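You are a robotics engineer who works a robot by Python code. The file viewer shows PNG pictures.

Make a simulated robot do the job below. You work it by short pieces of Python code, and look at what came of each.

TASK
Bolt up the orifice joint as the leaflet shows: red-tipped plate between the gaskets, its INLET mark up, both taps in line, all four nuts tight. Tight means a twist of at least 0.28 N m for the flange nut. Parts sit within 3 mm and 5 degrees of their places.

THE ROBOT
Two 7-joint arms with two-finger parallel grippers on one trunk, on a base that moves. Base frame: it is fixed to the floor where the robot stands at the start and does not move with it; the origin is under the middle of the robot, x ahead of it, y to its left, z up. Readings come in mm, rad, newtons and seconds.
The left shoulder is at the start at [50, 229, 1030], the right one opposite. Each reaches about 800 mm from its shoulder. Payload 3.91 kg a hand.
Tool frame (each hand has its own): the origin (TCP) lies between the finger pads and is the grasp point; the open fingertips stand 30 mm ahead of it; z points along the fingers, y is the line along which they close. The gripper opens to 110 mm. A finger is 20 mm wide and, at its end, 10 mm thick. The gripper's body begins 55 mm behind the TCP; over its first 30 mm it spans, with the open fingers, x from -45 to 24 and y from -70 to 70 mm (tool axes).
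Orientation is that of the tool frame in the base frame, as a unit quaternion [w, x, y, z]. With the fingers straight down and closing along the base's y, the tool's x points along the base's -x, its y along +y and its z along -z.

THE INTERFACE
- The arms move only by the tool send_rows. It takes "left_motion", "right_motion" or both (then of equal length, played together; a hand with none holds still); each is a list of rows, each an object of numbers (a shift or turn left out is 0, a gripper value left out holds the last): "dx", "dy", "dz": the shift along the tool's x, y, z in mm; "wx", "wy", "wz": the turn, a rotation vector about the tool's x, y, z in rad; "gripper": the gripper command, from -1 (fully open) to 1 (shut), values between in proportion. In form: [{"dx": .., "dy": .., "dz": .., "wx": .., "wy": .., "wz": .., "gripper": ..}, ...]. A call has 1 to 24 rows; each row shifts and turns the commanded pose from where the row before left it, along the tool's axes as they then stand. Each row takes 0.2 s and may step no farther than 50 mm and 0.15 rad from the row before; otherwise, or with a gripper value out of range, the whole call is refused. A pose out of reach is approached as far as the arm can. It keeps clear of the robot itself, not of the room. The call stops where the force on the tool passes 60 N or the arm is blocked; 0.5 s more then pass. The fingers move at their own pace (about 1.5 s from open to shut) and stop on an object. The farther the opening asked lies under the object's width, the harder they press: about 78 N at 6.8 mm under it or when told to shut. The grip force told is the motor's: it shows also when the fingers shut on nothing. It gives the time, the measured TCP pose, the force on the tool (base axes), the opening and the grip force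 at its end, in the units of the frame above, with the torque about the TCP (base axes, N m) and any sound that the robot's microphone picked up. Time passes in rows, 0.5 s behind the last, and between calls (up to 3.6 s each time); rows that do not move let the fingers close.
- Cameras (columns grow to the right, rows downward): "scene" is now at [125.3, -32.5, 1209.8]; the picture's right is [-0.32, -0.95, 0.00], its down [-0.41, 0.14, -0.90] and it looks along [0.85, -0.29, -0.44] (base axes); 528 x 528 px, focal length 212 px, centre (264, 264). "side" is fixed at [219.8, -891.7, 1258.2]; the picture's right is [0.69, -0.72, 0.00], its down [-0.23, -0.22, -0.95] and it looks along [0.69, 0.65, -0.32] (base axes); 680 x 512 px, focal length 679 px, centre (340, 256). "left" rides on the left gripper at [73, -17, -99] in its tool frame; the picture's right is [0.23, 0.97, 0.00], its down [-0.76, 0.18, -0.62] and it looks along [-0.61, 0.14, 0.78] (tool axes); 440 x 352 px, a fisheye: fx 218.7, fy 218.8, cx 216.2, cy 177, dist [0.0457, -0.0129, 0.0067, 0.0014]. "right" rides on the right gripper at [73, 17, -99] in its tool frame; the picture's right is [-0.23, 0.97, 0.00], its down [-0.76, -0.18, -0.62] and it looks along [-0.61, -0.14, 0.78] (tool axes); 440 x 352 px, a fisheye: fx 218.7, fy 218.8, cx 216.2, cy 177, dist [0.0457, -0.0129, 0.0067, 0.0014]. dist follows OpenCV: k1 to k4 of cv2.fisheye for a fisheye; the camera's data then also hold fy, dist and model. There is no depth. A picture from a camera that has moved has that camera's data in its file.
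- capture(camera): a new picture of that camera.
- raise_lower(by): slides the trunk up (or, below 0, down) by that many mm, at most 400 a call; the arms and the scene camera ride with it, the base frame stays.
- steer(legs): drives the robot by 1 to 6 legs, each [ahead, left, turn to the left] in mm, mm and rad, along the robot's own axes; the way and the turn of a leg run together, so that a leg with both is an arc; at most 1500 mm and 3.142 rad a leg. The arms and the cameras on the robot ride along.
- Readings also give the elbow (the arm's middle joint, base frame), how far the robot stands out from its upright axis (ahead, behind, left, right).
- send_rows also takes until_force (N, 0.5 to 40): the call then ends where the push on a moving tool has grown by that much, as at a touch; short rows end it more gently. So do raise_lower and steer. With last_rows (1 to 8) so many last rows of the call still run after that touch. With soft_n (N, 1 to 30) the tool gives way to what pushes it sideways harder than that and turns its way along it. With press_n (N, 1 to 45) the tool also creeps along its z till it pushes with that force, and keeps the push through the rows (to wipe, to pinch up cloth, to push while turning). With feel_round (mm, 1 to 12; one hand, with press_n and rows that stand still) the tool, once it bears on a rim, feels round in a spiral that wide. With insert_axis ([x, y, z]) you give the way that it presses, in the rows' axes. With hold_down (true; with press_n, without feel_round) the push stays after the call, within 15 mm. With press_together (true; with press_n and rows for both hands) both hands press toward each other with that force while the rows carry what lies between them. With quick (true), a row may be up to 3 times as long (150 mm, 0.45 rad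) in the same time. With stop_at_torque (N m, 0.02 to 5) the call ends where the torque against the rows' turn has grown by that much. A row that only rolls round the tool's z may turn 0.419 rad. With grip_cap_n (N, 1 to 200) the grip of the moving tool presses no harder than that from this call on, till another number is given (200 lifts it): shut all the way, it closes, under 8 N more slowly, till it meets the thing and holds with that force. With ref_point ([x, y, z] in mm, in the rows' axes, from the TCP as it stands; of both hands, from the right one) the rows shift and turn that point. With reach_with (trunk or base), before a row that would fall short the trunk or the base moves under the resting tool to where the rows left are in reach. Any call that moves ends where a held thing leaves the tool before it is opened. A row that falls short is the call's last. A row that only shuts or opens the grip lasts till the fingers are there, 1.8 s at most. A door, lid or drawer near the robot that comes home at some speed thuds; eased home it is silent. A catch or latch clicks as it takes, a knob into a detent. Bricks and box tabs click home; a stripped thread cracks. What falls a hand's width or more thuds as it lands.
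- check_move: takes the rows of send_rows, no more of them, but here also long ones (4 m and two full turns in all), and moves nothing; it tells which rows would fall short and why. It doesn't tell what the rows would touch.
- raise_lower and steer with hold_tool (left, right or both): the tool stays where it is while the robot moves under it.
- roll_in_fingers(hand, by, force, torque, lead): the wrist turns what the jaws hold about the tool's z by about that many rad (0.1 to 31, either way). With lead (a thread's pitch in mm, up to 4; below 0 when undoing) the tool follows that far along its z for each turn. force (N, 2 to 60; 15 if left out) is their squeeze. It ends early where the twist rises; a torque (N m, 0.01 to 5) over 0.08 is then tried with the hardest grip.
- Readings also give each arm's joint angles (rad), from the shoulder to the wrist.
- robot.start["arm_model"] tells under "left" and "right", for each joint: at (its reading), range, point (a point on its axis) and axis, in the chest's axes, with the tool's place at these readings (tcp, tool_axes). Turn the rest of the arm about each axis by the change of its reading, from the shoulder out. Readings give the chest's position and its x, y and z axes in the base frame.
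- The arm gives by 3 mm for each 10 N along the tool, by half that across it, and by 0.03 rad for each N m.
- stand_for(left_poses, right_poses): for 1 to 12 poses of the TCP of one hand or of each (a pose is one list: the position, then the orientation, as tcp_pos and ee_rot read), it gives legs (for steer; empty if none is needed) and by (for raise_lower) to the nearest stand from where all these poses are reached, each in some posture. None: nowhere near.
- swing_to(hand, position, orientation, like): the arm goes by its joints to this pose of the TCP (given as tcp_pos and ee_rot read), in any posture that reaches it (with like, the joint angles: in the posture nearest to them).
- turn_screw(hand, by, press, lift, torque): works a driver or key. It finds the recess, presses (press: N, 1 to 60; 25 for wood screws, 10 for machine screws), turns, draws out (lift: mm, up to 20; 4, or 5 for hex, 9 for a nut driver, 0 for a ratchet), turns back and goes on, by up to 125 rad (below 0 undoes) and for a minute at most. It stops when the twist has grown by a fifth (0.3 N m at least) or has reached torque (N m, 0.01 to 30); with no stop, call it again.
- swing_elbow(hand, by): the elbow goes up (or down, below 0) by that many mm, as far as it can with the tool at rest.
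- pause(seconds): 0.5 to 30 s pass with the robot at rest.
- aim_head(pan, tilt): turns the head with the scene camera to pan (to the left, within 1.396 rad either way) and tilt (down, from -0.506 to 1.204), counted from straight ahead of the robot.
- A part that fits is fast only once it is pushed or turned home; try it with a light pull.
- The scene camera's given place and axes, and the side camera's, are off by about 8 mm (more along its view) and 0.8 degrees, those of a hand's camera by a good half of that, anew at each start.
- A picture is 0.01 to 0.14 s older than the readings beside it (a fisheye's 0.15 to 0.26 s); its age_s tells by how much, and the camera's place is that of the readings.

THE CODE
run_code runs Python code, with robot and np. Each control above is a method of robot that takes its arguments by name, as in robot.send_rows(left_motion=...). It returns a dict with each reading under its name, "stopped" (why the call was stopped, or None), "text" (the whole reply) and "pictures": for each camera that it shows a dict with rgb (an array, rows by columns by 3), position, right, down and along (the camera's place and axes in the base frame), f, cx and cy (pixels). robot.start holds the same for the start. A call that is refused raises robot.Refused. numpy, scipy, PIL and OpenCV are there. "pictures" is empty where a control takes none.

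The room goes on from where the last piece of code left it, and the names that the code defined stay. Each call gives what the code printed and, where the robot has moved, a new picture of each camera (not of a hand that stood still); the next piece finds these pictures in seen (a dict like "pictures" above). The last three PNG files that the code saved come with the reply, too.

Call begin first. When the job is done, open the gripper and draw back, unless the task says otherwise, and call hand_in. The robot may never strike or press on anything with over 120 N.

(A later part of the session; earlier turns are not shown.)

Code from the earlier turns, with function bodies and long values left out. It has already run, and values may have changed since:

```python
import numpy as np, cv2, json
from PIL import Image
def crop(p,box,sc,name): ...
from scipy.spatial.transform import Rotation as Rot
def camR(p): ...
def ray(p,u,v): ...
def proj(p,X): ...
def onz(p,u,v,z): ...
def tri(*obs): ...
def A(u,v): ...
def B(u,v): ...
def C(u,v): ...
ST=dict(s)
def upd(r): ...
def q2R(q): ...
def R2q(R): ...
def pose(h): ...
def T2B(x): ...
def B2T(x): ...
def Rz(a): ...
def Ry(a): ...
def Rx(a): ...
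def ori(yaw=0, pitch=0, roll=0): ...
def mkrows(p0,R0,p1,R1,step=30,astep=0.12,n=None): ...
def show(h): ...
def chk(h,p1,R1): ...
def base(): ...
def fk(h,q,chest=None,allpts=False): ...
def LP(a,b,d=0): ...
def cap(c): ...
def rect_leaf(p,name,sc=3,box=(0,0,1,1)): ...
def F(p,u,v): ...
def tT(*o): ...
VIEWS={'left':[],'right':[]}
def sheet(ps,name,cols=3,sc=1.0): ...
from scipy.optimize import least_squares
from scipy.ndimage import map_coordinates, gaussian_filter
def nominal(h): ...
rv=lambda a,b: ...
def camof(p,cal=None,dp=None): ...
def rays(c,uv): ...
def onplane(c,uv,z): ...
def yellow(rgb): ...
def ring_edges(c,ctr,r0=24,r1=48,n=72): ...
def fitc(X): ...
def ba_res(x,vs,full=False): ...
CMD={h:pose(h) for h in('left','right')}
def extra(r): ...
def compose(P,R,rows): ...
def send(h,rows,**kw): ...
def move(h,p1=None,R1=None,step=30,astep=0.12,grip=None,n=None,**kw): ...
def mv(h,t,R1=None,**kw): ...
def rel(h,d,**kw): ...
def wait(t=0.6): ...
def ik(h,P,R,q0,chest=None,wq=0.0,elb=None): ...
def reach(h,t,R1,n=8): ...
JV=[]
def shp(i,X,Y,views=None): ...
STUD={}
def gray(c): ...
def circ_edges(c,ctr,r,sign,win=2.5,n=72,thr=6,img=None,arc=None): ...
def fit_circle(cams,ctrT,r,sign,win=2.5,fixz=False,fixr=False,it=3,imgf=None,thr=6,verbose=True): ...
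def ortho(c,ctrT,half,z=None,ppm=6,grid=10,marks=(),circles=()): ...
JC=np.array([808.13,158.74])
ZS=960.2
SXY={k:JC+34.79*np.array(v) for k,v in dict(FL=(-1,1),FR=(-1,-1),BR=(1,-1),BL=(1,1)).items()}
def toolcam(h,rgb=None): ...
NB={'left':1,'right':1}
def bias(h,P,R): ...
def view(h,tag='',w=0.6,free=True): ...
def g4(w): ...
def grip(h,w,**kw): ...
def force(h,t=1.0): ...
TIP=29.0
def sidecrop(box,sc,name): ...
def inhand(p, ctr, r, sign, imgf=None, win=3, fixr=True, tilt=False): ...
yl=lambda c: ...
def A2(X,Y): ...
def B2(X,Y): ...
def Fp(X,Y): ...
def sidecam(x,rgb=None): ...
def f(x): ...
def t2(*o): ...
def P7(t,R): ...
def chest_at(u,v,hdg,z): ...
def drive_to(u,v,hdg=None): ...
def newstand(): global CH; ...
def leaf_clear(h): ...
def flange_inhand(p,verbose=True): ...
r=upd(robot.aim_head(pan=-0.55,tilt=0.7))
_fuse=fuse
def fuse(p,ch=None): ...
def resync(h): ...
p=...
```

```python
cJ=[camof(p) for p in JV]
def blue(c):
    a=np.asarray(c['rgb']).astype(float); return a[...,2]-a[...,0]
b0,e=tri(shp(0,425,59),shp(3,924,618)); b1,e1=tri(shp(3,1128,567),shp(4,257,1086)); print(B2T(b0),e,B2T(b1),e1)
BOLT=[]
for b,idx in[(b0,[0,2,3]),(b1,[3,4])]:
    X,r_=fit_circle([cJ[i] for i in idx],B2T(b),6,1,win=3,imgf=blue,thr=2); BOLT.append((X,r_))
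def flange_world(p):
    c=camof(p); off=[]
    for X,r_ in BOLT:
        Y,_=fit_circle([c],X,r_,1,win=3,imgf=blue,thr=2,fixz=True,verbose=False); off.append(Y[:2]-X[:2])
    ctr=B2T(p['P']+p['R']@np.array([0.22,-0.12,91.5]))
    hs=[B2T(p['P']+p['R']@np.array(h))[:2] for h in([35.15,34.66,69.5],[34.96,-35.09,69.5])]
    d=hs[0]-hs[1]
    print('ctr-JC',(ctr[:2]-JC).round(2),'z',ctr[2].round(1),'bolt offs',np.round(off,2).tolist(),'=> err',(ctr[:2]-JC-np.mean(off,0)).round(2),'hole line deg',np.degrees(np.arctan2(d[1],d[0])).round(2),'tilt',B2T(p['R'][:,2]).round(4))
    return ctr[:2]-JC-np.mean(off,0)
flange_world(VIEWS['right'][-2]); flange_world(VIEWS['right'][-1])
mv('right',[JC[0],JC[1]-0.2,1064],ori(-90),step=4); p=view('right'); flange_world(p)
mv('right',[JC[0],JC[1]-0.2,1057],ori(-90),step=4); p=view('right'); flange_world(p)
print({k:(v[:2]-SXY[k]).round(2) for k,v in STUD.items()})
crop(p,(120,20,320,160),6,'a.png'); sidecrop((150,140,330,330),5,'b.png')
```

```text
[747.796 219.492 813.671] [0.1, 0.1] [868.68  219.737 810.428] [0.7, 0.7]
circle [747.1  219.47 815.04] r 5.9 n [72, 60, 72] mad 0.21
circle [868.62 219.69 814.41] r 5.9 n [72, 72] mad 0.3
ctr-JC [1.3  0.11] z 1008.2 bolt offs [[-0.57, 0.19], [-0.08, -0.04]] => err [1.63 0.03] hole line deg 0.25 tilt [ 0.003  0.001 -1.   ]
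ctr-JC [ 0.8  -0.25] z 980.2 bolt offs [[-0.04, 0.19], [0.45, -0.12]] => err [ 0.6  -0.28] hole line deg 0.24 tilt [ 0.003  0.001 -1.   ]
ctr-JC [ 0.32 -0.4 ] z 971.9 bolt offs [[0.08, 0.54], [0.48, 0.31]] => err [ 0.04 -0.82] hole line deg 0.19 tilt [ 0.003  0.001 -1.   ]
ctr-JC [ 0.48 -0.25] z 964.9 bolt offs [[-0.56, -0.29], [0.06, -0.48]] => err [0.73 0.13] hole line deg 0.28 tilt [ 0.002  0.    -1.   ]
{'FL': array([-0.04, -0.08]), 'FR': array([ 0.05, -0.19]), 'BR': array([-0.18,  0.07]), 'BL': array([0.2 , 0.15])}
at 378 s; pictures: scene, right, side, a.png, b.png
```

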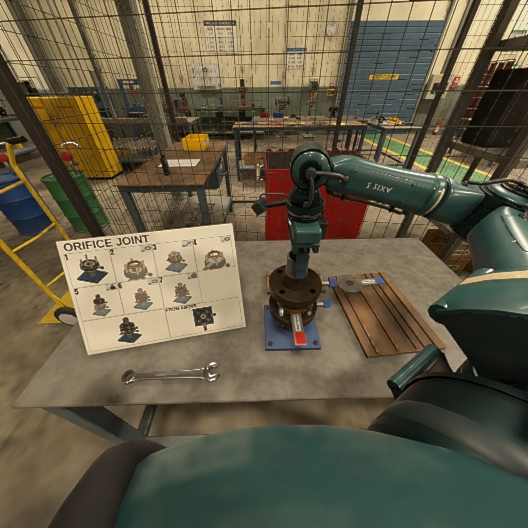

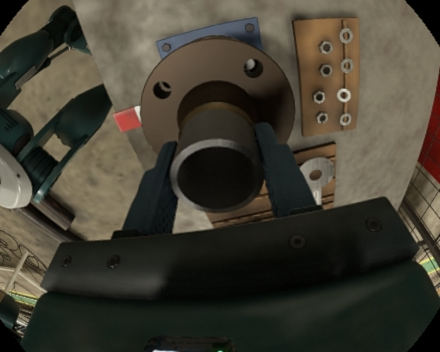

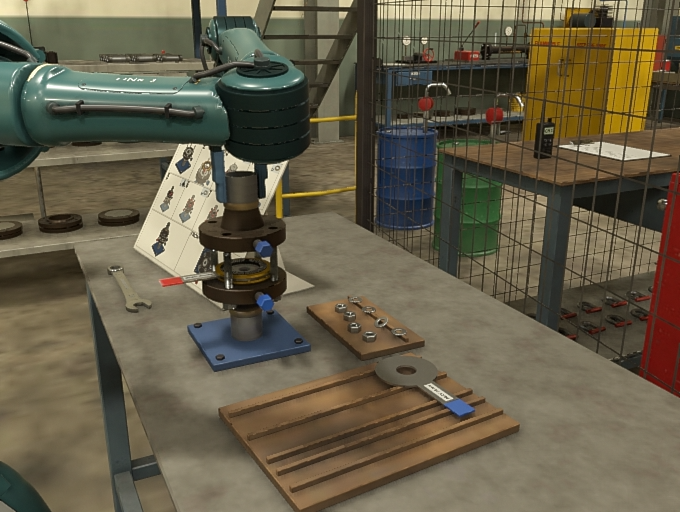

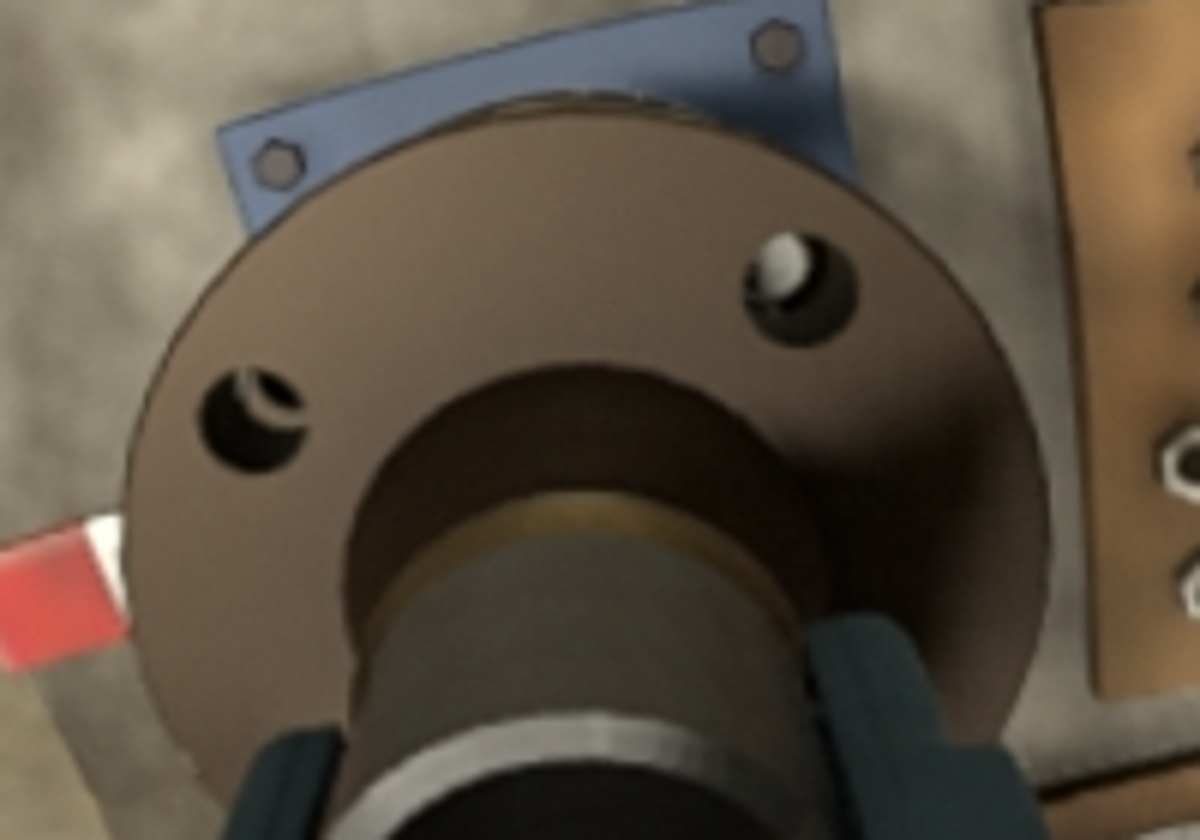

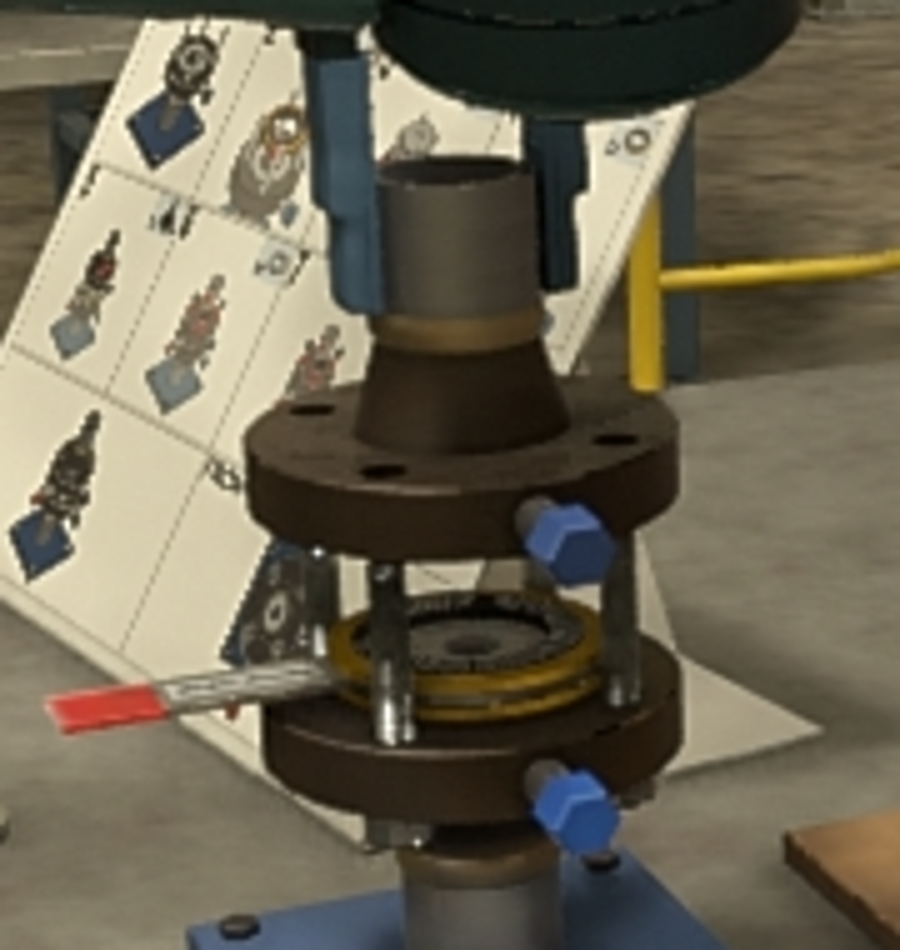

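```python
tx,ty=B2T(CMD['right'][0])[:2]+[-0.45,0.2]
mv('right',[tx,ty,1056],ori(-90.12)); print(force('right'))
r=mv('right',[tx,ty,1043],step=1.0,until_force=4); show('right')
p=view('right',free=False); flange_inhand(p); flange_world(p); print(force('right'))
if not r['stopped']:
    r=mv('right',[tx,ty,1019],step=1.5,until_force=4); show('right')
    p=view('right',free=False); flange_inhand(p); flange_world(p); print(force('right'))
crop(p,(120,20,320,160),6,'a.png'); sidecrop((150,140,330,330),5,'b.png')
```

```text
[  0.034   0.023 -21.42 ]
right T [ 807.   158.9 1042.9] z [ 0.  0. -1.] y [ 1.    -0.001  0.   ] F [  0.    0.5 -23. ] M [0.03 0.01 0.  ] w 47.7 g 76.1 q [1.45, 1.194, -1.285, 2.096, -1.522, 1.742, -0.143] elb [ 744. -129. 1181.] stop None
pipe [ 0.59  0.1  -7.69] rim [ 0.28 -0.19 70.02] holes [35.37 34.55 69.41] [ 34.98 -34.96  69.41] dist 69.51 ang -0.32 ctr [ 0.39 -0.01]
ctr-JC [-0.33  0.43] z 950.7 bolt offs [[0.06, -0.18], [0.27, -0.14]] => err [-0.49  0.59] hole line deg 0.04 tilt [-0.     0.001 -1.   ]
[ -0.034  -0.109 -21.64 ]
right T [ 807.9  158.3 1019.5] z [ 0.  0. -1.] y [ 1.    -0.001  0.   ] F [ -0.3  -0.4 -22.1] M [ 0.03 -0.01  0.02] w 47.7 g 76.6 q [1.4, 1.203, -1.311, 2.107, -1.574, 1.688, -0.148] elb [ 742. -135. 1173.] stop None
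pipe [ 0.61  0.1  -7.72] rim [ 0.37 -0.09 70.2 ] holes [35.1  34.82 69.38] [ 34.04 -35.01  69.38] dist 69.83 ang -0.87 ctr [-0.22  0.43]
ctr-JC [-0.36  0.03] z 927.3 bolt offs [[0.31, -0.44], [0.78, -0.12]] => err [-0.91  0.31] hole line deg 0.01 tilt [-0.  0. -1.]
[ -0.249   0.068 -21.22 ]
at 390 s; pictures: scene, right, side, a.png, b.png
```

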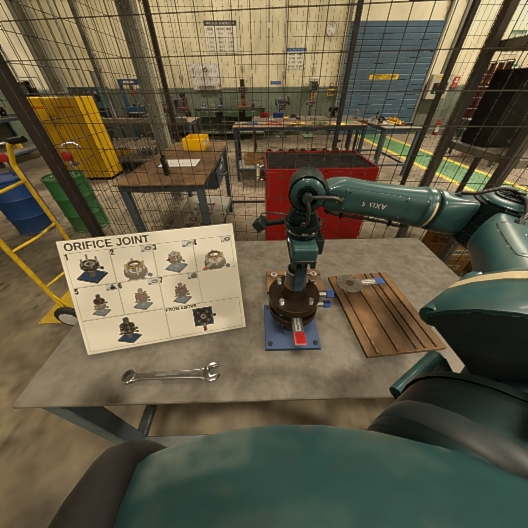

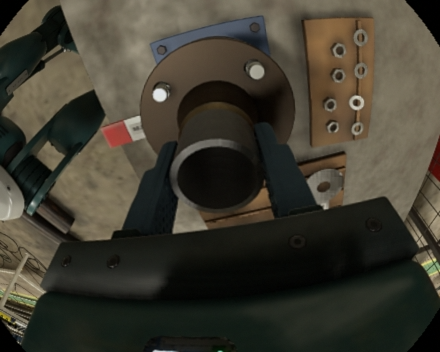

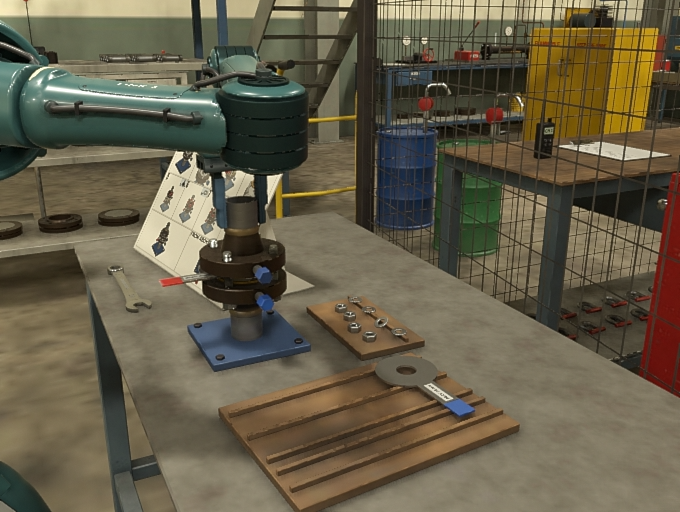

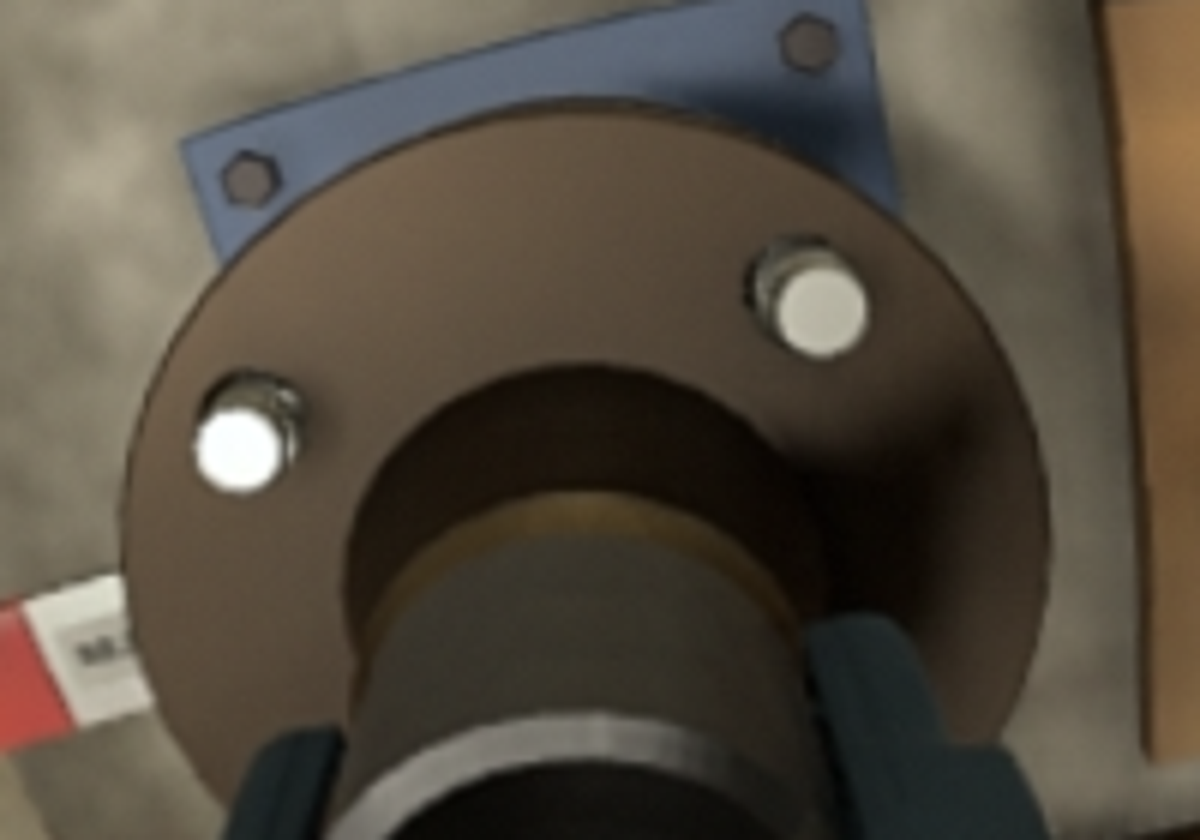

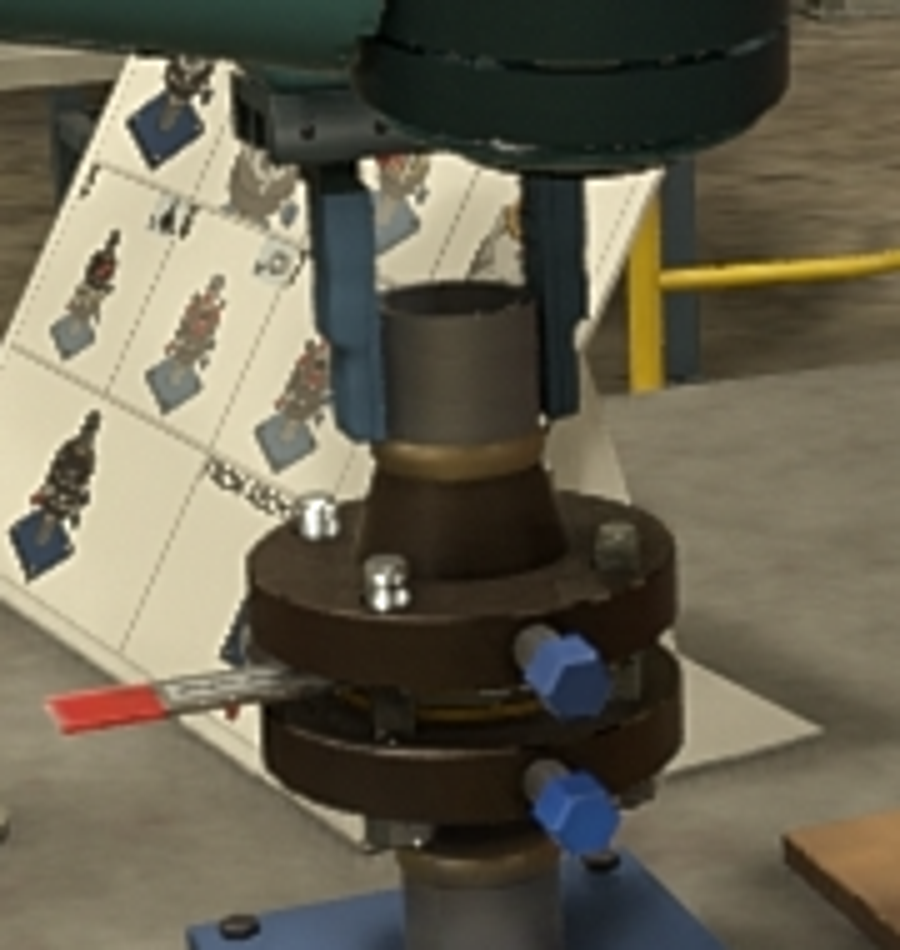

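```python
tx+=0.5; ty-=0.15
for z in np.arange(1018,1004,-1.0):
    mv('right',[tx,ty,z]); f=force('right',0.6); print(round(z,1),f.round(2),B2T(ST['right_wrist_torque']).round(2),B2T(pose('right')[0]).round(1))
    if f[2]>-3: break
p=view('right',free=False); flange_inhand(p); flange_world(p)
sidecrop((150,170,330,330),5,'b.png')
```

```text
1018.0 [ -0.04   0.2  -21.66] [ 0.05 -0.    0.06] [ 808.8  158.5 1017.9]
1017.0 [  0.16  -0.04 -21.41] [-0.02 -0.02 -0.01] [ 808.9  158.3 1017.5]
1016.0 [  0.19   0.36 -19.75] [-0.05  0.01  0.02] [ 809.3  157.2 1016.5]
1015.0 [  0.53   0.91 -17.68] [-0.02  0.02  0.04] [ 810.   157.9 1016.8]
1014.0 [  0.68   0.64 -14.74] [-0.07  0.02  0.04] [ 809.9  157.9 1016.7]
1013.0 [  1.43   0.35 -11.4 ] [-0.06 -0.    0.  ] [ 809.9  157.9 1016.7]
1012.0 [ 2.13  0.35 -8.43] [-0.06  0.01 -0.03] [ 809.9  157.9 1016.7]
  !! cmd vs measured [ 1.6 -0.6  5.7] [-2.8 -0.5  0.7]
1011.0 [ 2.34  0.42 -5.46] [-0.08  0.01  0.03] [ 809.9  157.9 1016.7]
  !! cmd vs measured [ 1.6 -0.6  6.7] [-2.8 -0.5  0.7]
1010.0 [ 2.76 -0.03 -3.97] [-0.11  0.06 -0.02] [ 809.8  157.9 1016.7]
  !! cmd vs measured [ 1.5 -0.6  7.7] [-2.8 -0.5  0.7]
1009.0 [ 2.71 -0.63 -1.66] [-0.1   0.11  0.02] [ 809.8  157.9 1016.7]
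pipe [ 0.59  0.09 -7.69] rim [ 0.28 -0.07 70.21] holes [34.59 34.49 69.41] [ 34.78 -35.3   69.41] dist 69.79 ang 0.16 ctr [-0.1 -0.5]
ctr-JC [ 0.18 -0.35] z 925.2 bolt offs [[-0.09, -0.26], [0.5, -0.36]] => err [-0.02 -0.03] hole line deg -0.04 tilt [-0.    -0.001 -1.   ]
at 401 s; pictures: scene, side, b.png
```

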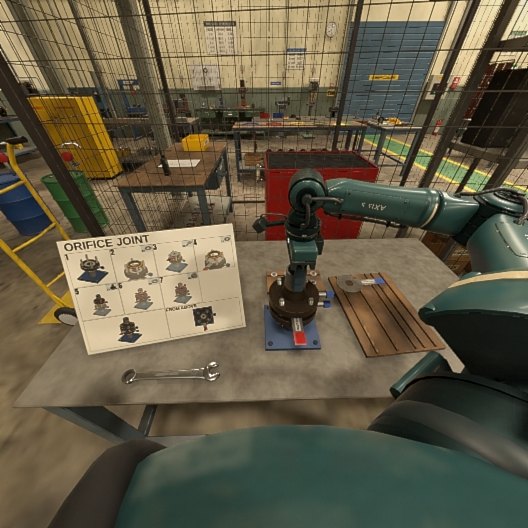

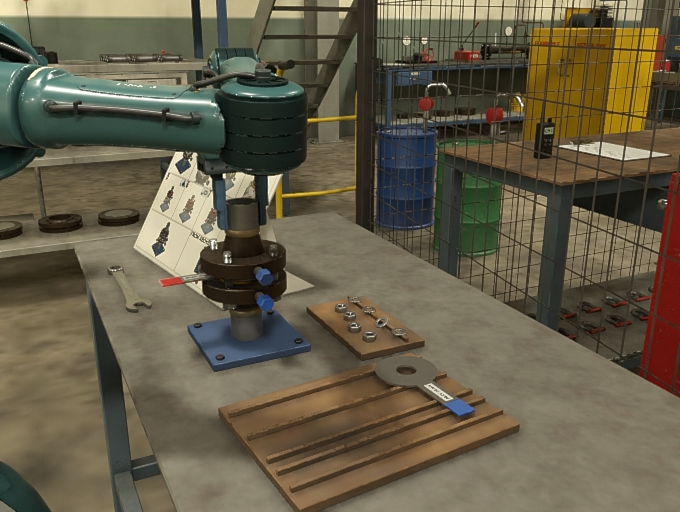

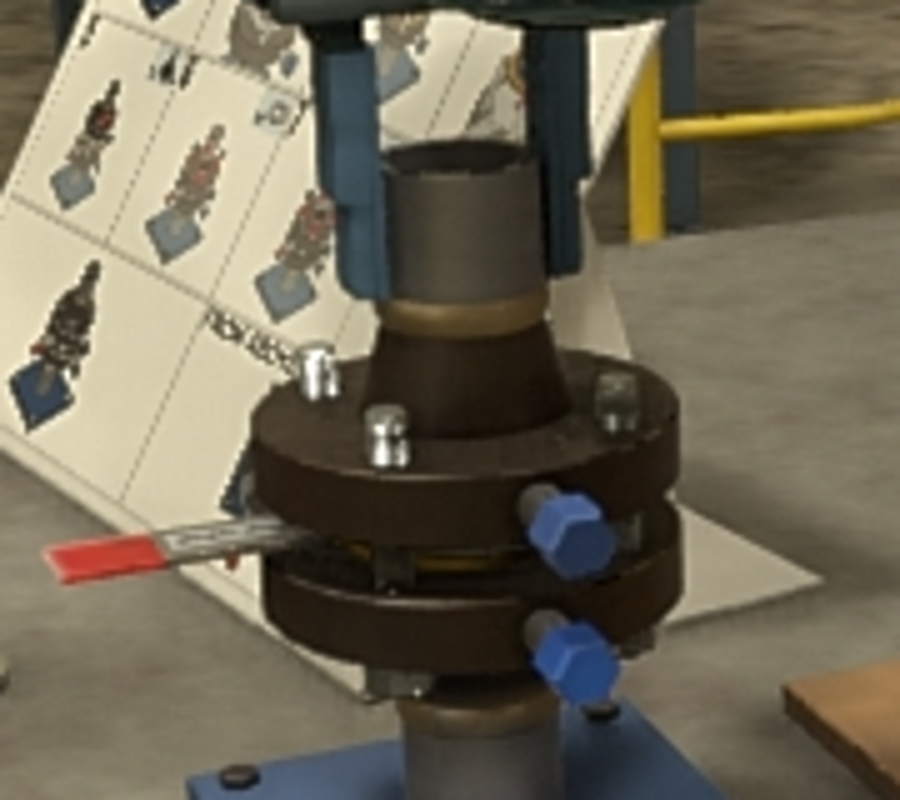

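```python
mv('right',[tx,ty,1014]); grip('right',72); wait(); show('right')
mv('right',[tx,ty,1085],step=12)
AV=[view('right')]; print(B2T(AV[-1]['Pf']-AV[-1]['cmd'][0]))
for yaw in(0,-180):
    if reach('right',[*JC,1085],ori(yaw)):
        mv('right',[*JC,1085],ori(yaw),grip=-1); AV.append(view('right')); show('right'); print(B2T(AV[-1]['Pf']-AV[-1]['cmd'][0]))
cams=[camof(p) for p in AV]
fit_circle(cams,[*JC,1024],20.17,1,win=2)
fit_circle(cams,[*JC,947],63.6,0,win=2)
sheet([ortho(c,[*JC,ZS],(110,80),ppm=3,circles=[(*s_,6) for s_ in SXY.values()]) for c in cams],'a.png',3)
```

```text
right T [ 806.7  158.4 1016.1] z [ 0.  0. -1.] y [ 1.    -0.001  0.   ] F [-0.1  0.6 -0.1] M [-0.02  0.02  0.  ] w 72.1 g 0.1 q [1.388, 1.204, -1.309, 2.101, -1.581, 1.681, -0.157] elb [ 745. -133. 1175.] stop None
[-0.233  0.408 -0.821]
right T [ 807.9  158.7 1084.4] z [-0.002 -0.    -1.   ] y [ 0.004  1.    -0.   ] F [-0.8  0.5  0.3] M [-0.02  0.   -0.04] w 110.1 g 0.0 q [1.47, 1.164, -1.164, 2.063, -1.456, 1.864, -1.709] elb [ 747. -126. 1183.] stop None
[-0.669  0.02  -0.497]
right T [ 808.9  158.2 1085.3] z [-0.001  0.004 -1.   ] y [-0.004 -1.    -0.004] F [-0.3  0.1  0.4] M [ 0.01  0.04 -0.03] w 110.1 g 0.1 q [1.489, 1.173, -1.203, 2.066, -1.456, 1.841, 1.429] elb [ 748. -124. 1193.] stop None
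[ 0.075 -0.626 -0.01 ]
circle [ 807.7   159.21 1024.43] r 20.14 n [45, 59, 58] mad 0.1
circle [807.53 159.26 947.34] r 63.24 n [66, 63, 71] mad 0.2
at 417 s; pictures: scene, right, side, a.png
```

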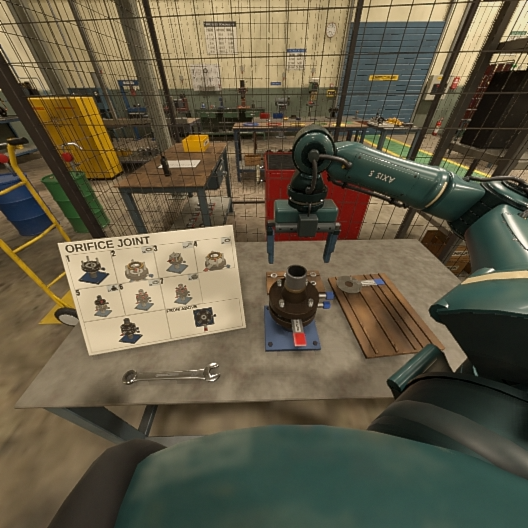

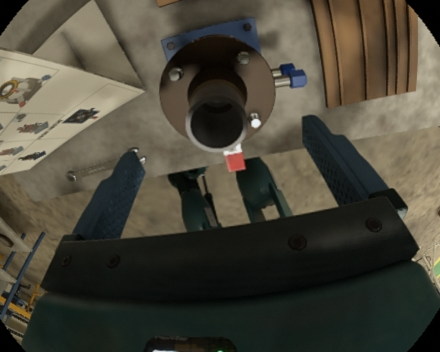

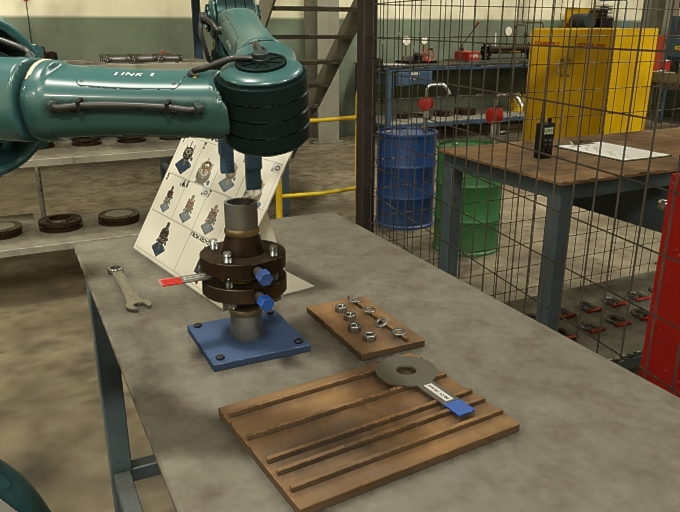

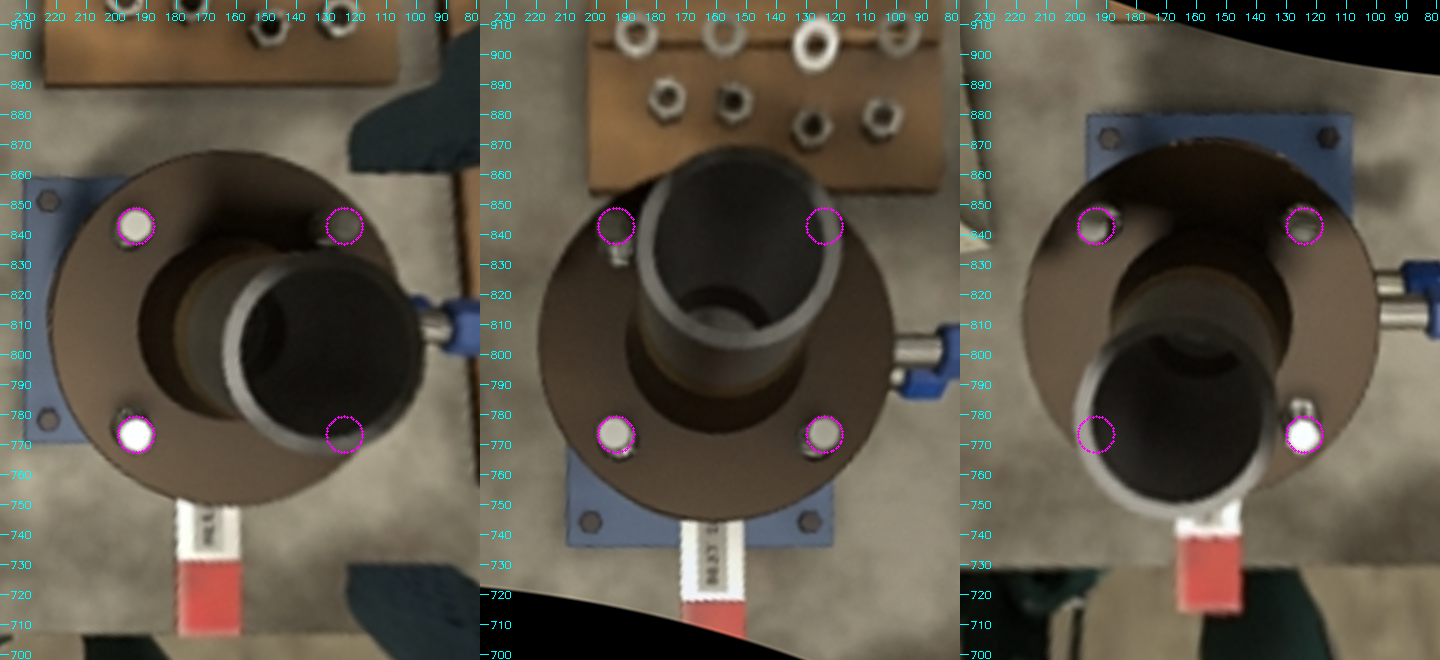

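```python
mv('right',[930,110,1085],ori(-180))
TV=[]
for (u,v,z,yaw,pit,rol) in [(990,120,900,-180,0,0),(1000,130,890,-90,0,0),(1000,60,890,-90,0,0),(990,120,885,-270,0,0)]:
    if not reach('right',[u,v,z],ori(yaw,pit,rol)): continue
    mv('right',[u,v,z],ori(yaw,pit,rol)); 
    if ST['stopped']: break
    p=view('right','tray'); TV.append(p); show('right'); leaf_clear('right'); print(B2T(p['Pf']-p['cmd'][0]).round(1),B2T(rv(p['R'],p['cmd'][1])).round(1))
Image.fromarray(np.vstack([ortho(camof(p),[992,122,820],(45,100),ppm=6) for p in TV[:2]])).save('a.png')
Image.fromarray(np.vstack([ortho(camof(p),[992,122,820],(45,100),ppm=6) for p in TV[2:]])).save('b.png')
```

```text
right T [990.1 118.5 899.7] z [-0.002  0.002 -1.   ] y [-0.004 -1.    -0.002] F [0.4 0.5 0.1] M [0.02 0.03 0.01] w 110.1 g 0.0 q [1.223, 0.981, -1.361, 1.25, -1.724, 1.433, 0.785] elb [ 765.  -77. 1131.] stop None
  leaflet distance of upper arm, forearm, hand axes: [418, 188, 186]
[ 0.1 -1.8 -1. ] [ 2.7  2.  -3.1]
right T [1000.9  129.5  889.2] z [ 0.    -0.003 -1.   ] y [ 1.    -0.001  0.   ] F [0.6 0.2 0.2] M [ 0.   -0.01 -0.02] w 110.1 g 0.0 q [1.237, 0.927, -1.395, 1.176, -1.723, 1.41, -0.801] elb [ 773.  -60. 1132.] stop None
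  leaflet distance of upper arm, forearm, hand axes: [401, 178, 177]
[-0.2 -0.9 -0.3] [-2.8 -1.6 -1.9]
right T [999.8  59.1 889.9] z [ 0.    -0.003 -1.   ] y [ 1.    -0.001  0.   ] F [-0.4 -0.4 -0.1] M [-0.02 -0.01 -0.02] w 110.1 g 0.1 q [1.201, 1.075, -1.377, 1.213, -1.691, 1.384, -0.913] elb [ 755. -103. 1139.] stop None
  leaflet distance of upper arm, forearm, hand axes: [445, 245, 244]
[-0.1 -0.5 -0.1] [-2.1 -1.9 -1.6]
right T [990.9 119.5 885.8] z [-0.002  0.001 -1.   ] y [-1.     0.004  0.002] F [ 0.1 -0.6  0.6] M [0.01 0.04 0.02] w 110.1 g 0.1 q [1.169, 0.965, -1.321, 1.234, -1.756, 1.417, 2.351] elb [ 765.  -74. 1125.] stop None
  leaflet distance of upper arm, forearm, hand axes: [413, 185, 185]
[-0.2 -0.6  0.2] [ 1.3 -0.3 -3.1]
at 433 s; pictures: scene, right, side, a.png, b.png
```

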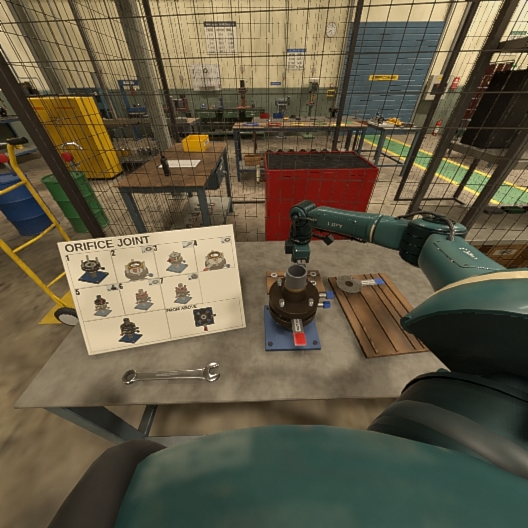

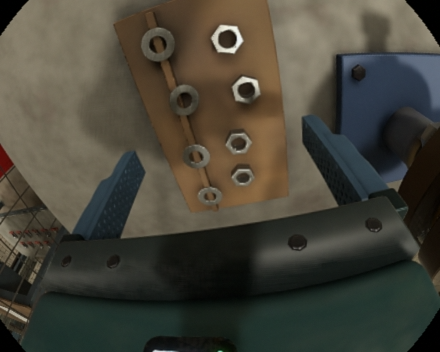

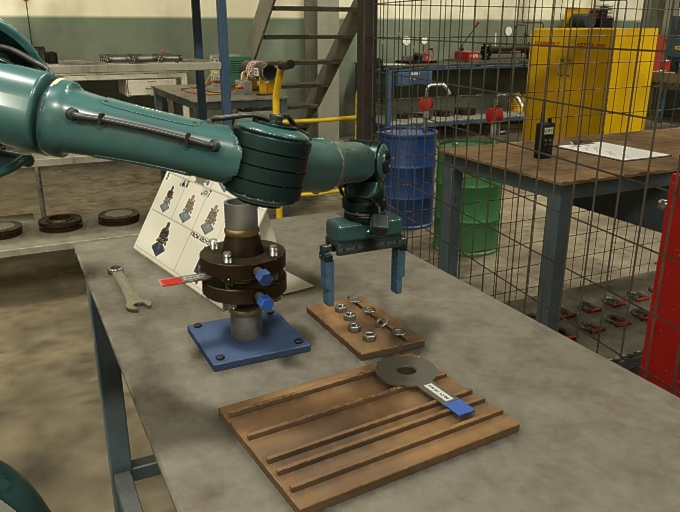

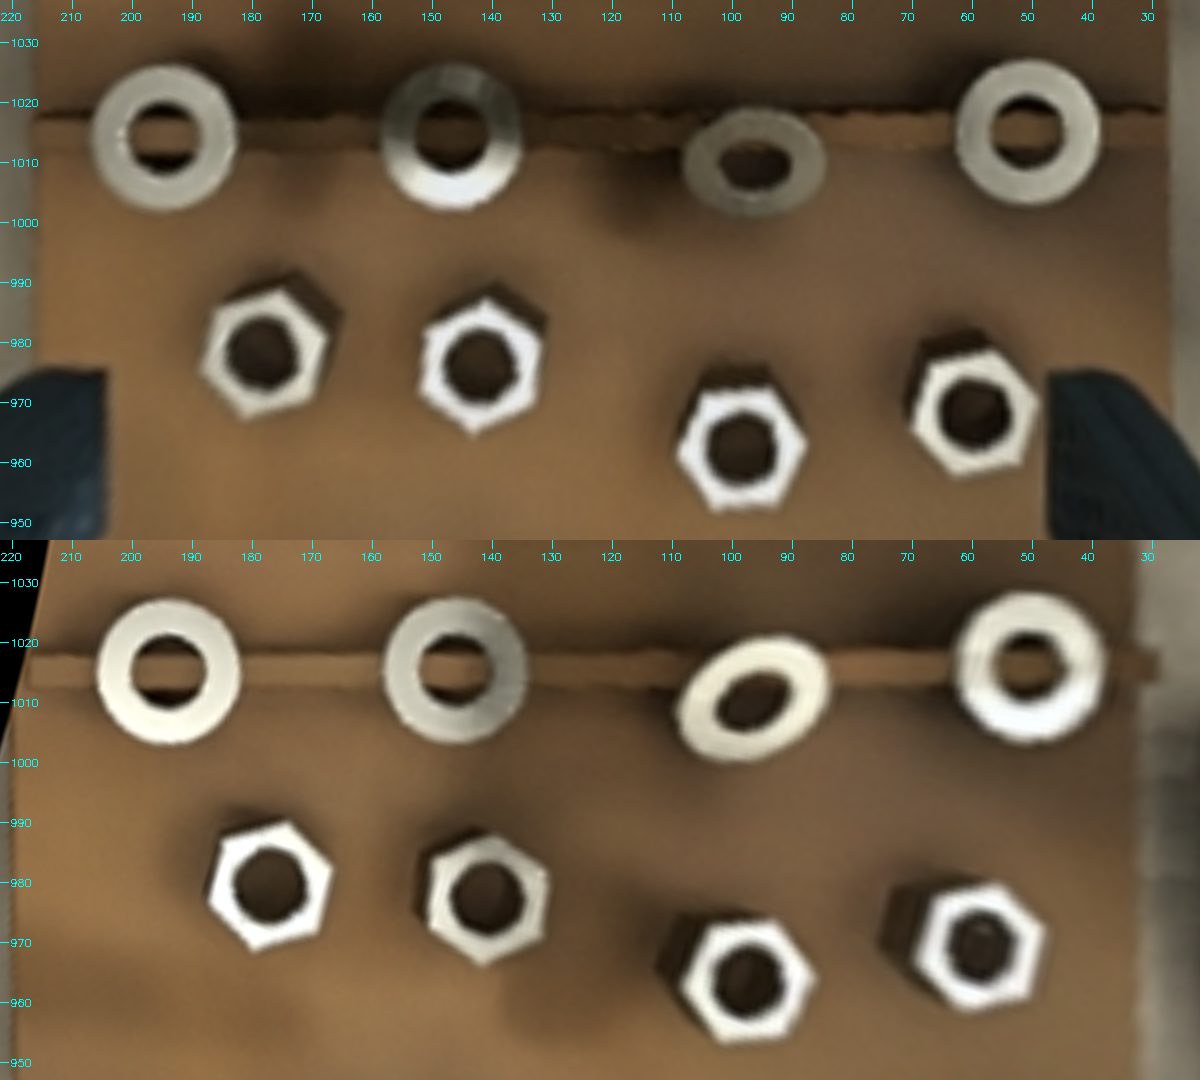

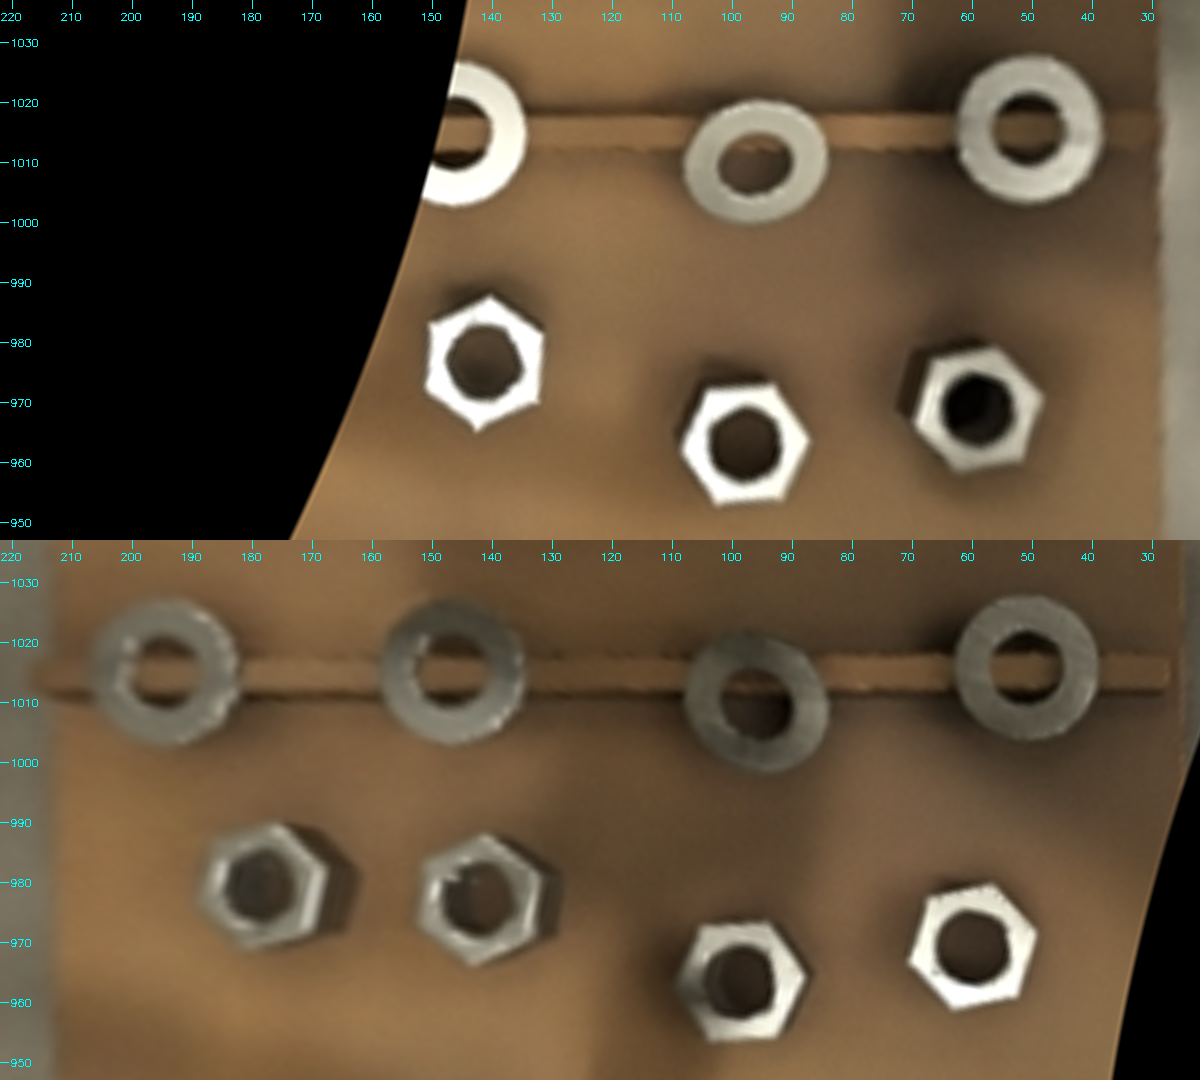

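```python
def metal(c):
    a=np.asarray(c['rgb']).astype(float); return a[...,2]
cT=[camof(p) for p in TV]
W={};N={}
for k,t in dict(w1=(1014.7,194.3),w2=(1014.8,146.4),w4=(1015.5,50.6)).items():
    use=[c for c in cT if 15<proj(c,T2B([*t,820]))[1]<200]
    print(k); W[k],_=fit_circle(use,[*t,820.3],12,-1,win=2,imgf=metal); fit_circle(use,[*t,820.3],6.3,1,win=1.5,imgf=metal)
for k,t in dict(n1=(978.7,177.6),n2=(976.8,141.5),n3=(963,98),n4=(969,59.3)).items():
    use=[c for c in cT if 15<proj(c,T2B([*t,820]))[1]<200]
    print(k); N[k],_=fit_circle(use,[*t,821],6.2,1,win=1.5,imgf=metal)
def circ3(c,ctr,nrm,r,sign,win=2.0,img=None,n=48,thr=6):
    I=metal(c) if img is None else img; rs=np.arange(r-win,r+win,0.1); out=[]
    e1=np.cross(nrm,[0.3,1,0.1]); e1/=np.linalg.norm(e1); e2=np.cross(nrm,e1)
    for a in np.linspace(0,2*np.pi,n,endpoint=False):
        uv=proj(c,ctr+np.outer(rs,np.cos(a)*e1+np.sin(a)*e2))
        y=map_coordinates(I,[uv[:,1],uv[:,0]],order=1); g=np.gradient(gaussian_filter(y,4))*10; g=np.abs(g) if sign==0 else g*sign; k=np.argmax(g)
        if g[k]>thr and 3<k<len(rs)-4: out.append(uv[k])
    return np.array(out).reshape(-1,2)
def fit_tilt(cams,ctrT,nT,radii,it=4,verbose=True):
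    x=np.r_[ctrT,nT[0]/nT[2],nT[1]/nT[2]]
    def un(x):
        n=np.array([x[3],x[4],1.]); return T2B(x[:3]),T2B(n/np.linalg.norm(n))
    for k in range(it):
        ctr,n=un(x); E=[(c,r_,circ3(c,ctr,n,r_,sg_,2.0)) for c in cams for r_,sg_ in radii]
        def f(y):
            ctr,n=un(y); e=[]
            for c,r_,uv in E:
                if not len(uv): continue
                d=rays(c,uv); o=c['position']; X=o+d*(((ctr-o)@n)/(d@n))[:,None]; e.append(np.linalg.norm(X-ctr,axis=1)-r_)
            return np.concatenate(e)
        so=least_squares(f,x,loss='soft_l1',f_scale=0.3); x=so.x
    n=B2T(un(x)[1])
    if verbose: print('tilted',x[:3].round(2),n.round(3),'tilt deg',np.degrees(np.arccos(n[2])).round(1),'mad',np.median(np.abs(so.fun)).round(2))
    return x[:3],n
W3=fit_tilt(cT,[1010,96.2,820],[-0.55,0,0.83],[(12.1,-1),(6.3,1)])
fit_tilt(cT,W['w2'],[0,0,1],[(12.1,-1),(6.3,1)])
tc=toolcam('right')
for X,Y in[(107,157),(190,133),(225,138),(300,205),(380,313),(475,316),(560,395),(630,490)]:
    uv=np.array([290+X/9-.5,100+Y/9-.5]); d=rays(tc,uv)[0]; o=tc['position']; print((o+d*(10-o[0])/d[0]).round(1),(o+d*(8-o[0])/d[0]).round(1))
```

```text
w1
circle [1014.8   193.93  820.98] r 11.91 n [72, 72, 69] mad 0.3
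circle [1014.71  194.02  820.79] r 6.13 n [72, 72, 72] mad 0.29
w2
circle [1015.04  146.32  820.7 ] r 11.91 n [72, 72, 46] mad 0.2
circle [1014.98  146.36  820.95] r 6.15 n [72, 72, 68] mad 0.2
w4
circle [1015.55   50.98  820.82] r 11.95 n [72, 72, 72, 72] mad 0.11
circle [1015.48   51.01  820.73] r 6.14 n [72, 72, 72, 72] mad 0.1
n1
circle [979.35 177.23 821.89] r 6.12 n [72, 72, 72] mad 0.21
n2
circle [977.14 141.37 821.8 ] r 6.19 n [72, 72, 72, 72] mad 0.2
n3
circle [963.51  98.3  821.82] r 6.16 n [72, 72, 72, 72] mad 0.2
n4
circle [969.25  59.96 821.76] r 6.14 n [72, 72, 72, 72] mad 0.19
tilted [1009.71   96.11  819.41] [-0.51  -0.007  0.86 ] tilt deg 30.7 mad 0.2
tilted [1014.99  146.37  820.73] [0.012 0.002 1.   ] tilt deg 0.7 mad 0.21
[10.  54.9 27.1] [ 8.  56.2 31.2]
[10.  61.6 28.9] [ 8.  63.1 33. ]
[10.  63.6 27.3] [ 8.  65.2 31.4]
[10.  64.4 16.1] [ 8.  66.  19.8]
[10.  63.4  1.6] [ 8.  65.   4.9]
[10.  68.7 -0.3] [ 8.  70.4  2.9]
[10.  69.3 -9.5] [ 8.  71.2 -6.6]
[ 10.   68.6 -18.7] [  8.   70.4 -16.1]
at 433 s; pictures: none, as the robot has not moved
```

```python
def wmeas(p,ctrT,r_out=11.95,r_in=6.15,verbose=True):
    c=camof(p)
    a,ra=fit_circle([c],ctrT,r_out,-1,win=2,fixz=True,imgf=metal,verbose=False); b,rb=fit_circle([c],a,r_in,1,win=1.5,fixz=True,imgf=metal,verbose=False)
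    if verbose: print('  outer',a.round(2),ra.round(2),'inner',b.round(2),rb.round(2),'tcp',B2T(p['P']).round(2),'rel',((a+b)/2-B2T(p['P'])).round(2))
    return (a+b)/2
def zoom(p,name,box=(165,95,275,185),sc=9): crop(p,box,sc,name)
def washer_approach(k,yaw=-90):
    w=W[k]
    mv('right',[w[0],w[1],885],ori(yaw),grip=g4(29.5))
    mv('right',[w[0],w[1],856],step=10)
    p=view('right'); a=wmeas(p,w); d=a[:2]-B2T(p['P'])[:2]
    t=B2T(CMD['right'][0])[:2]+d
    r=mv('right',[t[0],t[1],817.3+TIP],step=2,until_force=3)
    p=view('right'); a=wmeas(p,w); show('right'); zoom(p,'a.png'); return p
p=washer_approach('w4'); sidecrop((330,270,440,360),8,'b.png')
```

```text
>> right hand out of reach, approached as far as the arm can: row 11 (row 11: joint 5, 7 at its end (1 is at the shoulder); short by 1.0 mm and 0.087 rad)
  >> right hand out of reach, approached as far as the arm can: row 1 (row 1: joint 5, 7 at its end (1 is at the shoulder); short by 2.0 mm and 0.105 rad)
  outer [1015.79   50.39  820.82] 11.78 inner [1015.74   50.42  820.82] 6.27 tcp [1014.83   50.86  855.74] rel [  0.94  -0.45 -34.92]
  >> stopped in row 5 (right hand): the force on the tool changed by as much as was asked; the commanded pose now lies on the row's line, as far along as the tool got
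  outer [1016.38   50.94  820.82] 11.81 inner [1016.35   50.95  820.82] 6.18 tcp [1016.13   51.66  848.59] rel [  0.23  -0.71 -27.78]
right T [1016.4   52.2  849.2] z [-0.002  0.006 -1.   ] y [-0.365  0.931  0.006] F [-0.5  0.5  0.8] M [-0.02  0.    0.01] w 29.9 g 0.1 q [0.654, 0.56, 0.024, 1.035, -2.712, 1.761, 2.993] elb [ 725.   -6. 1002.] stop None
at 441 s; pictures: scene, right, side, a.png, b.png
```

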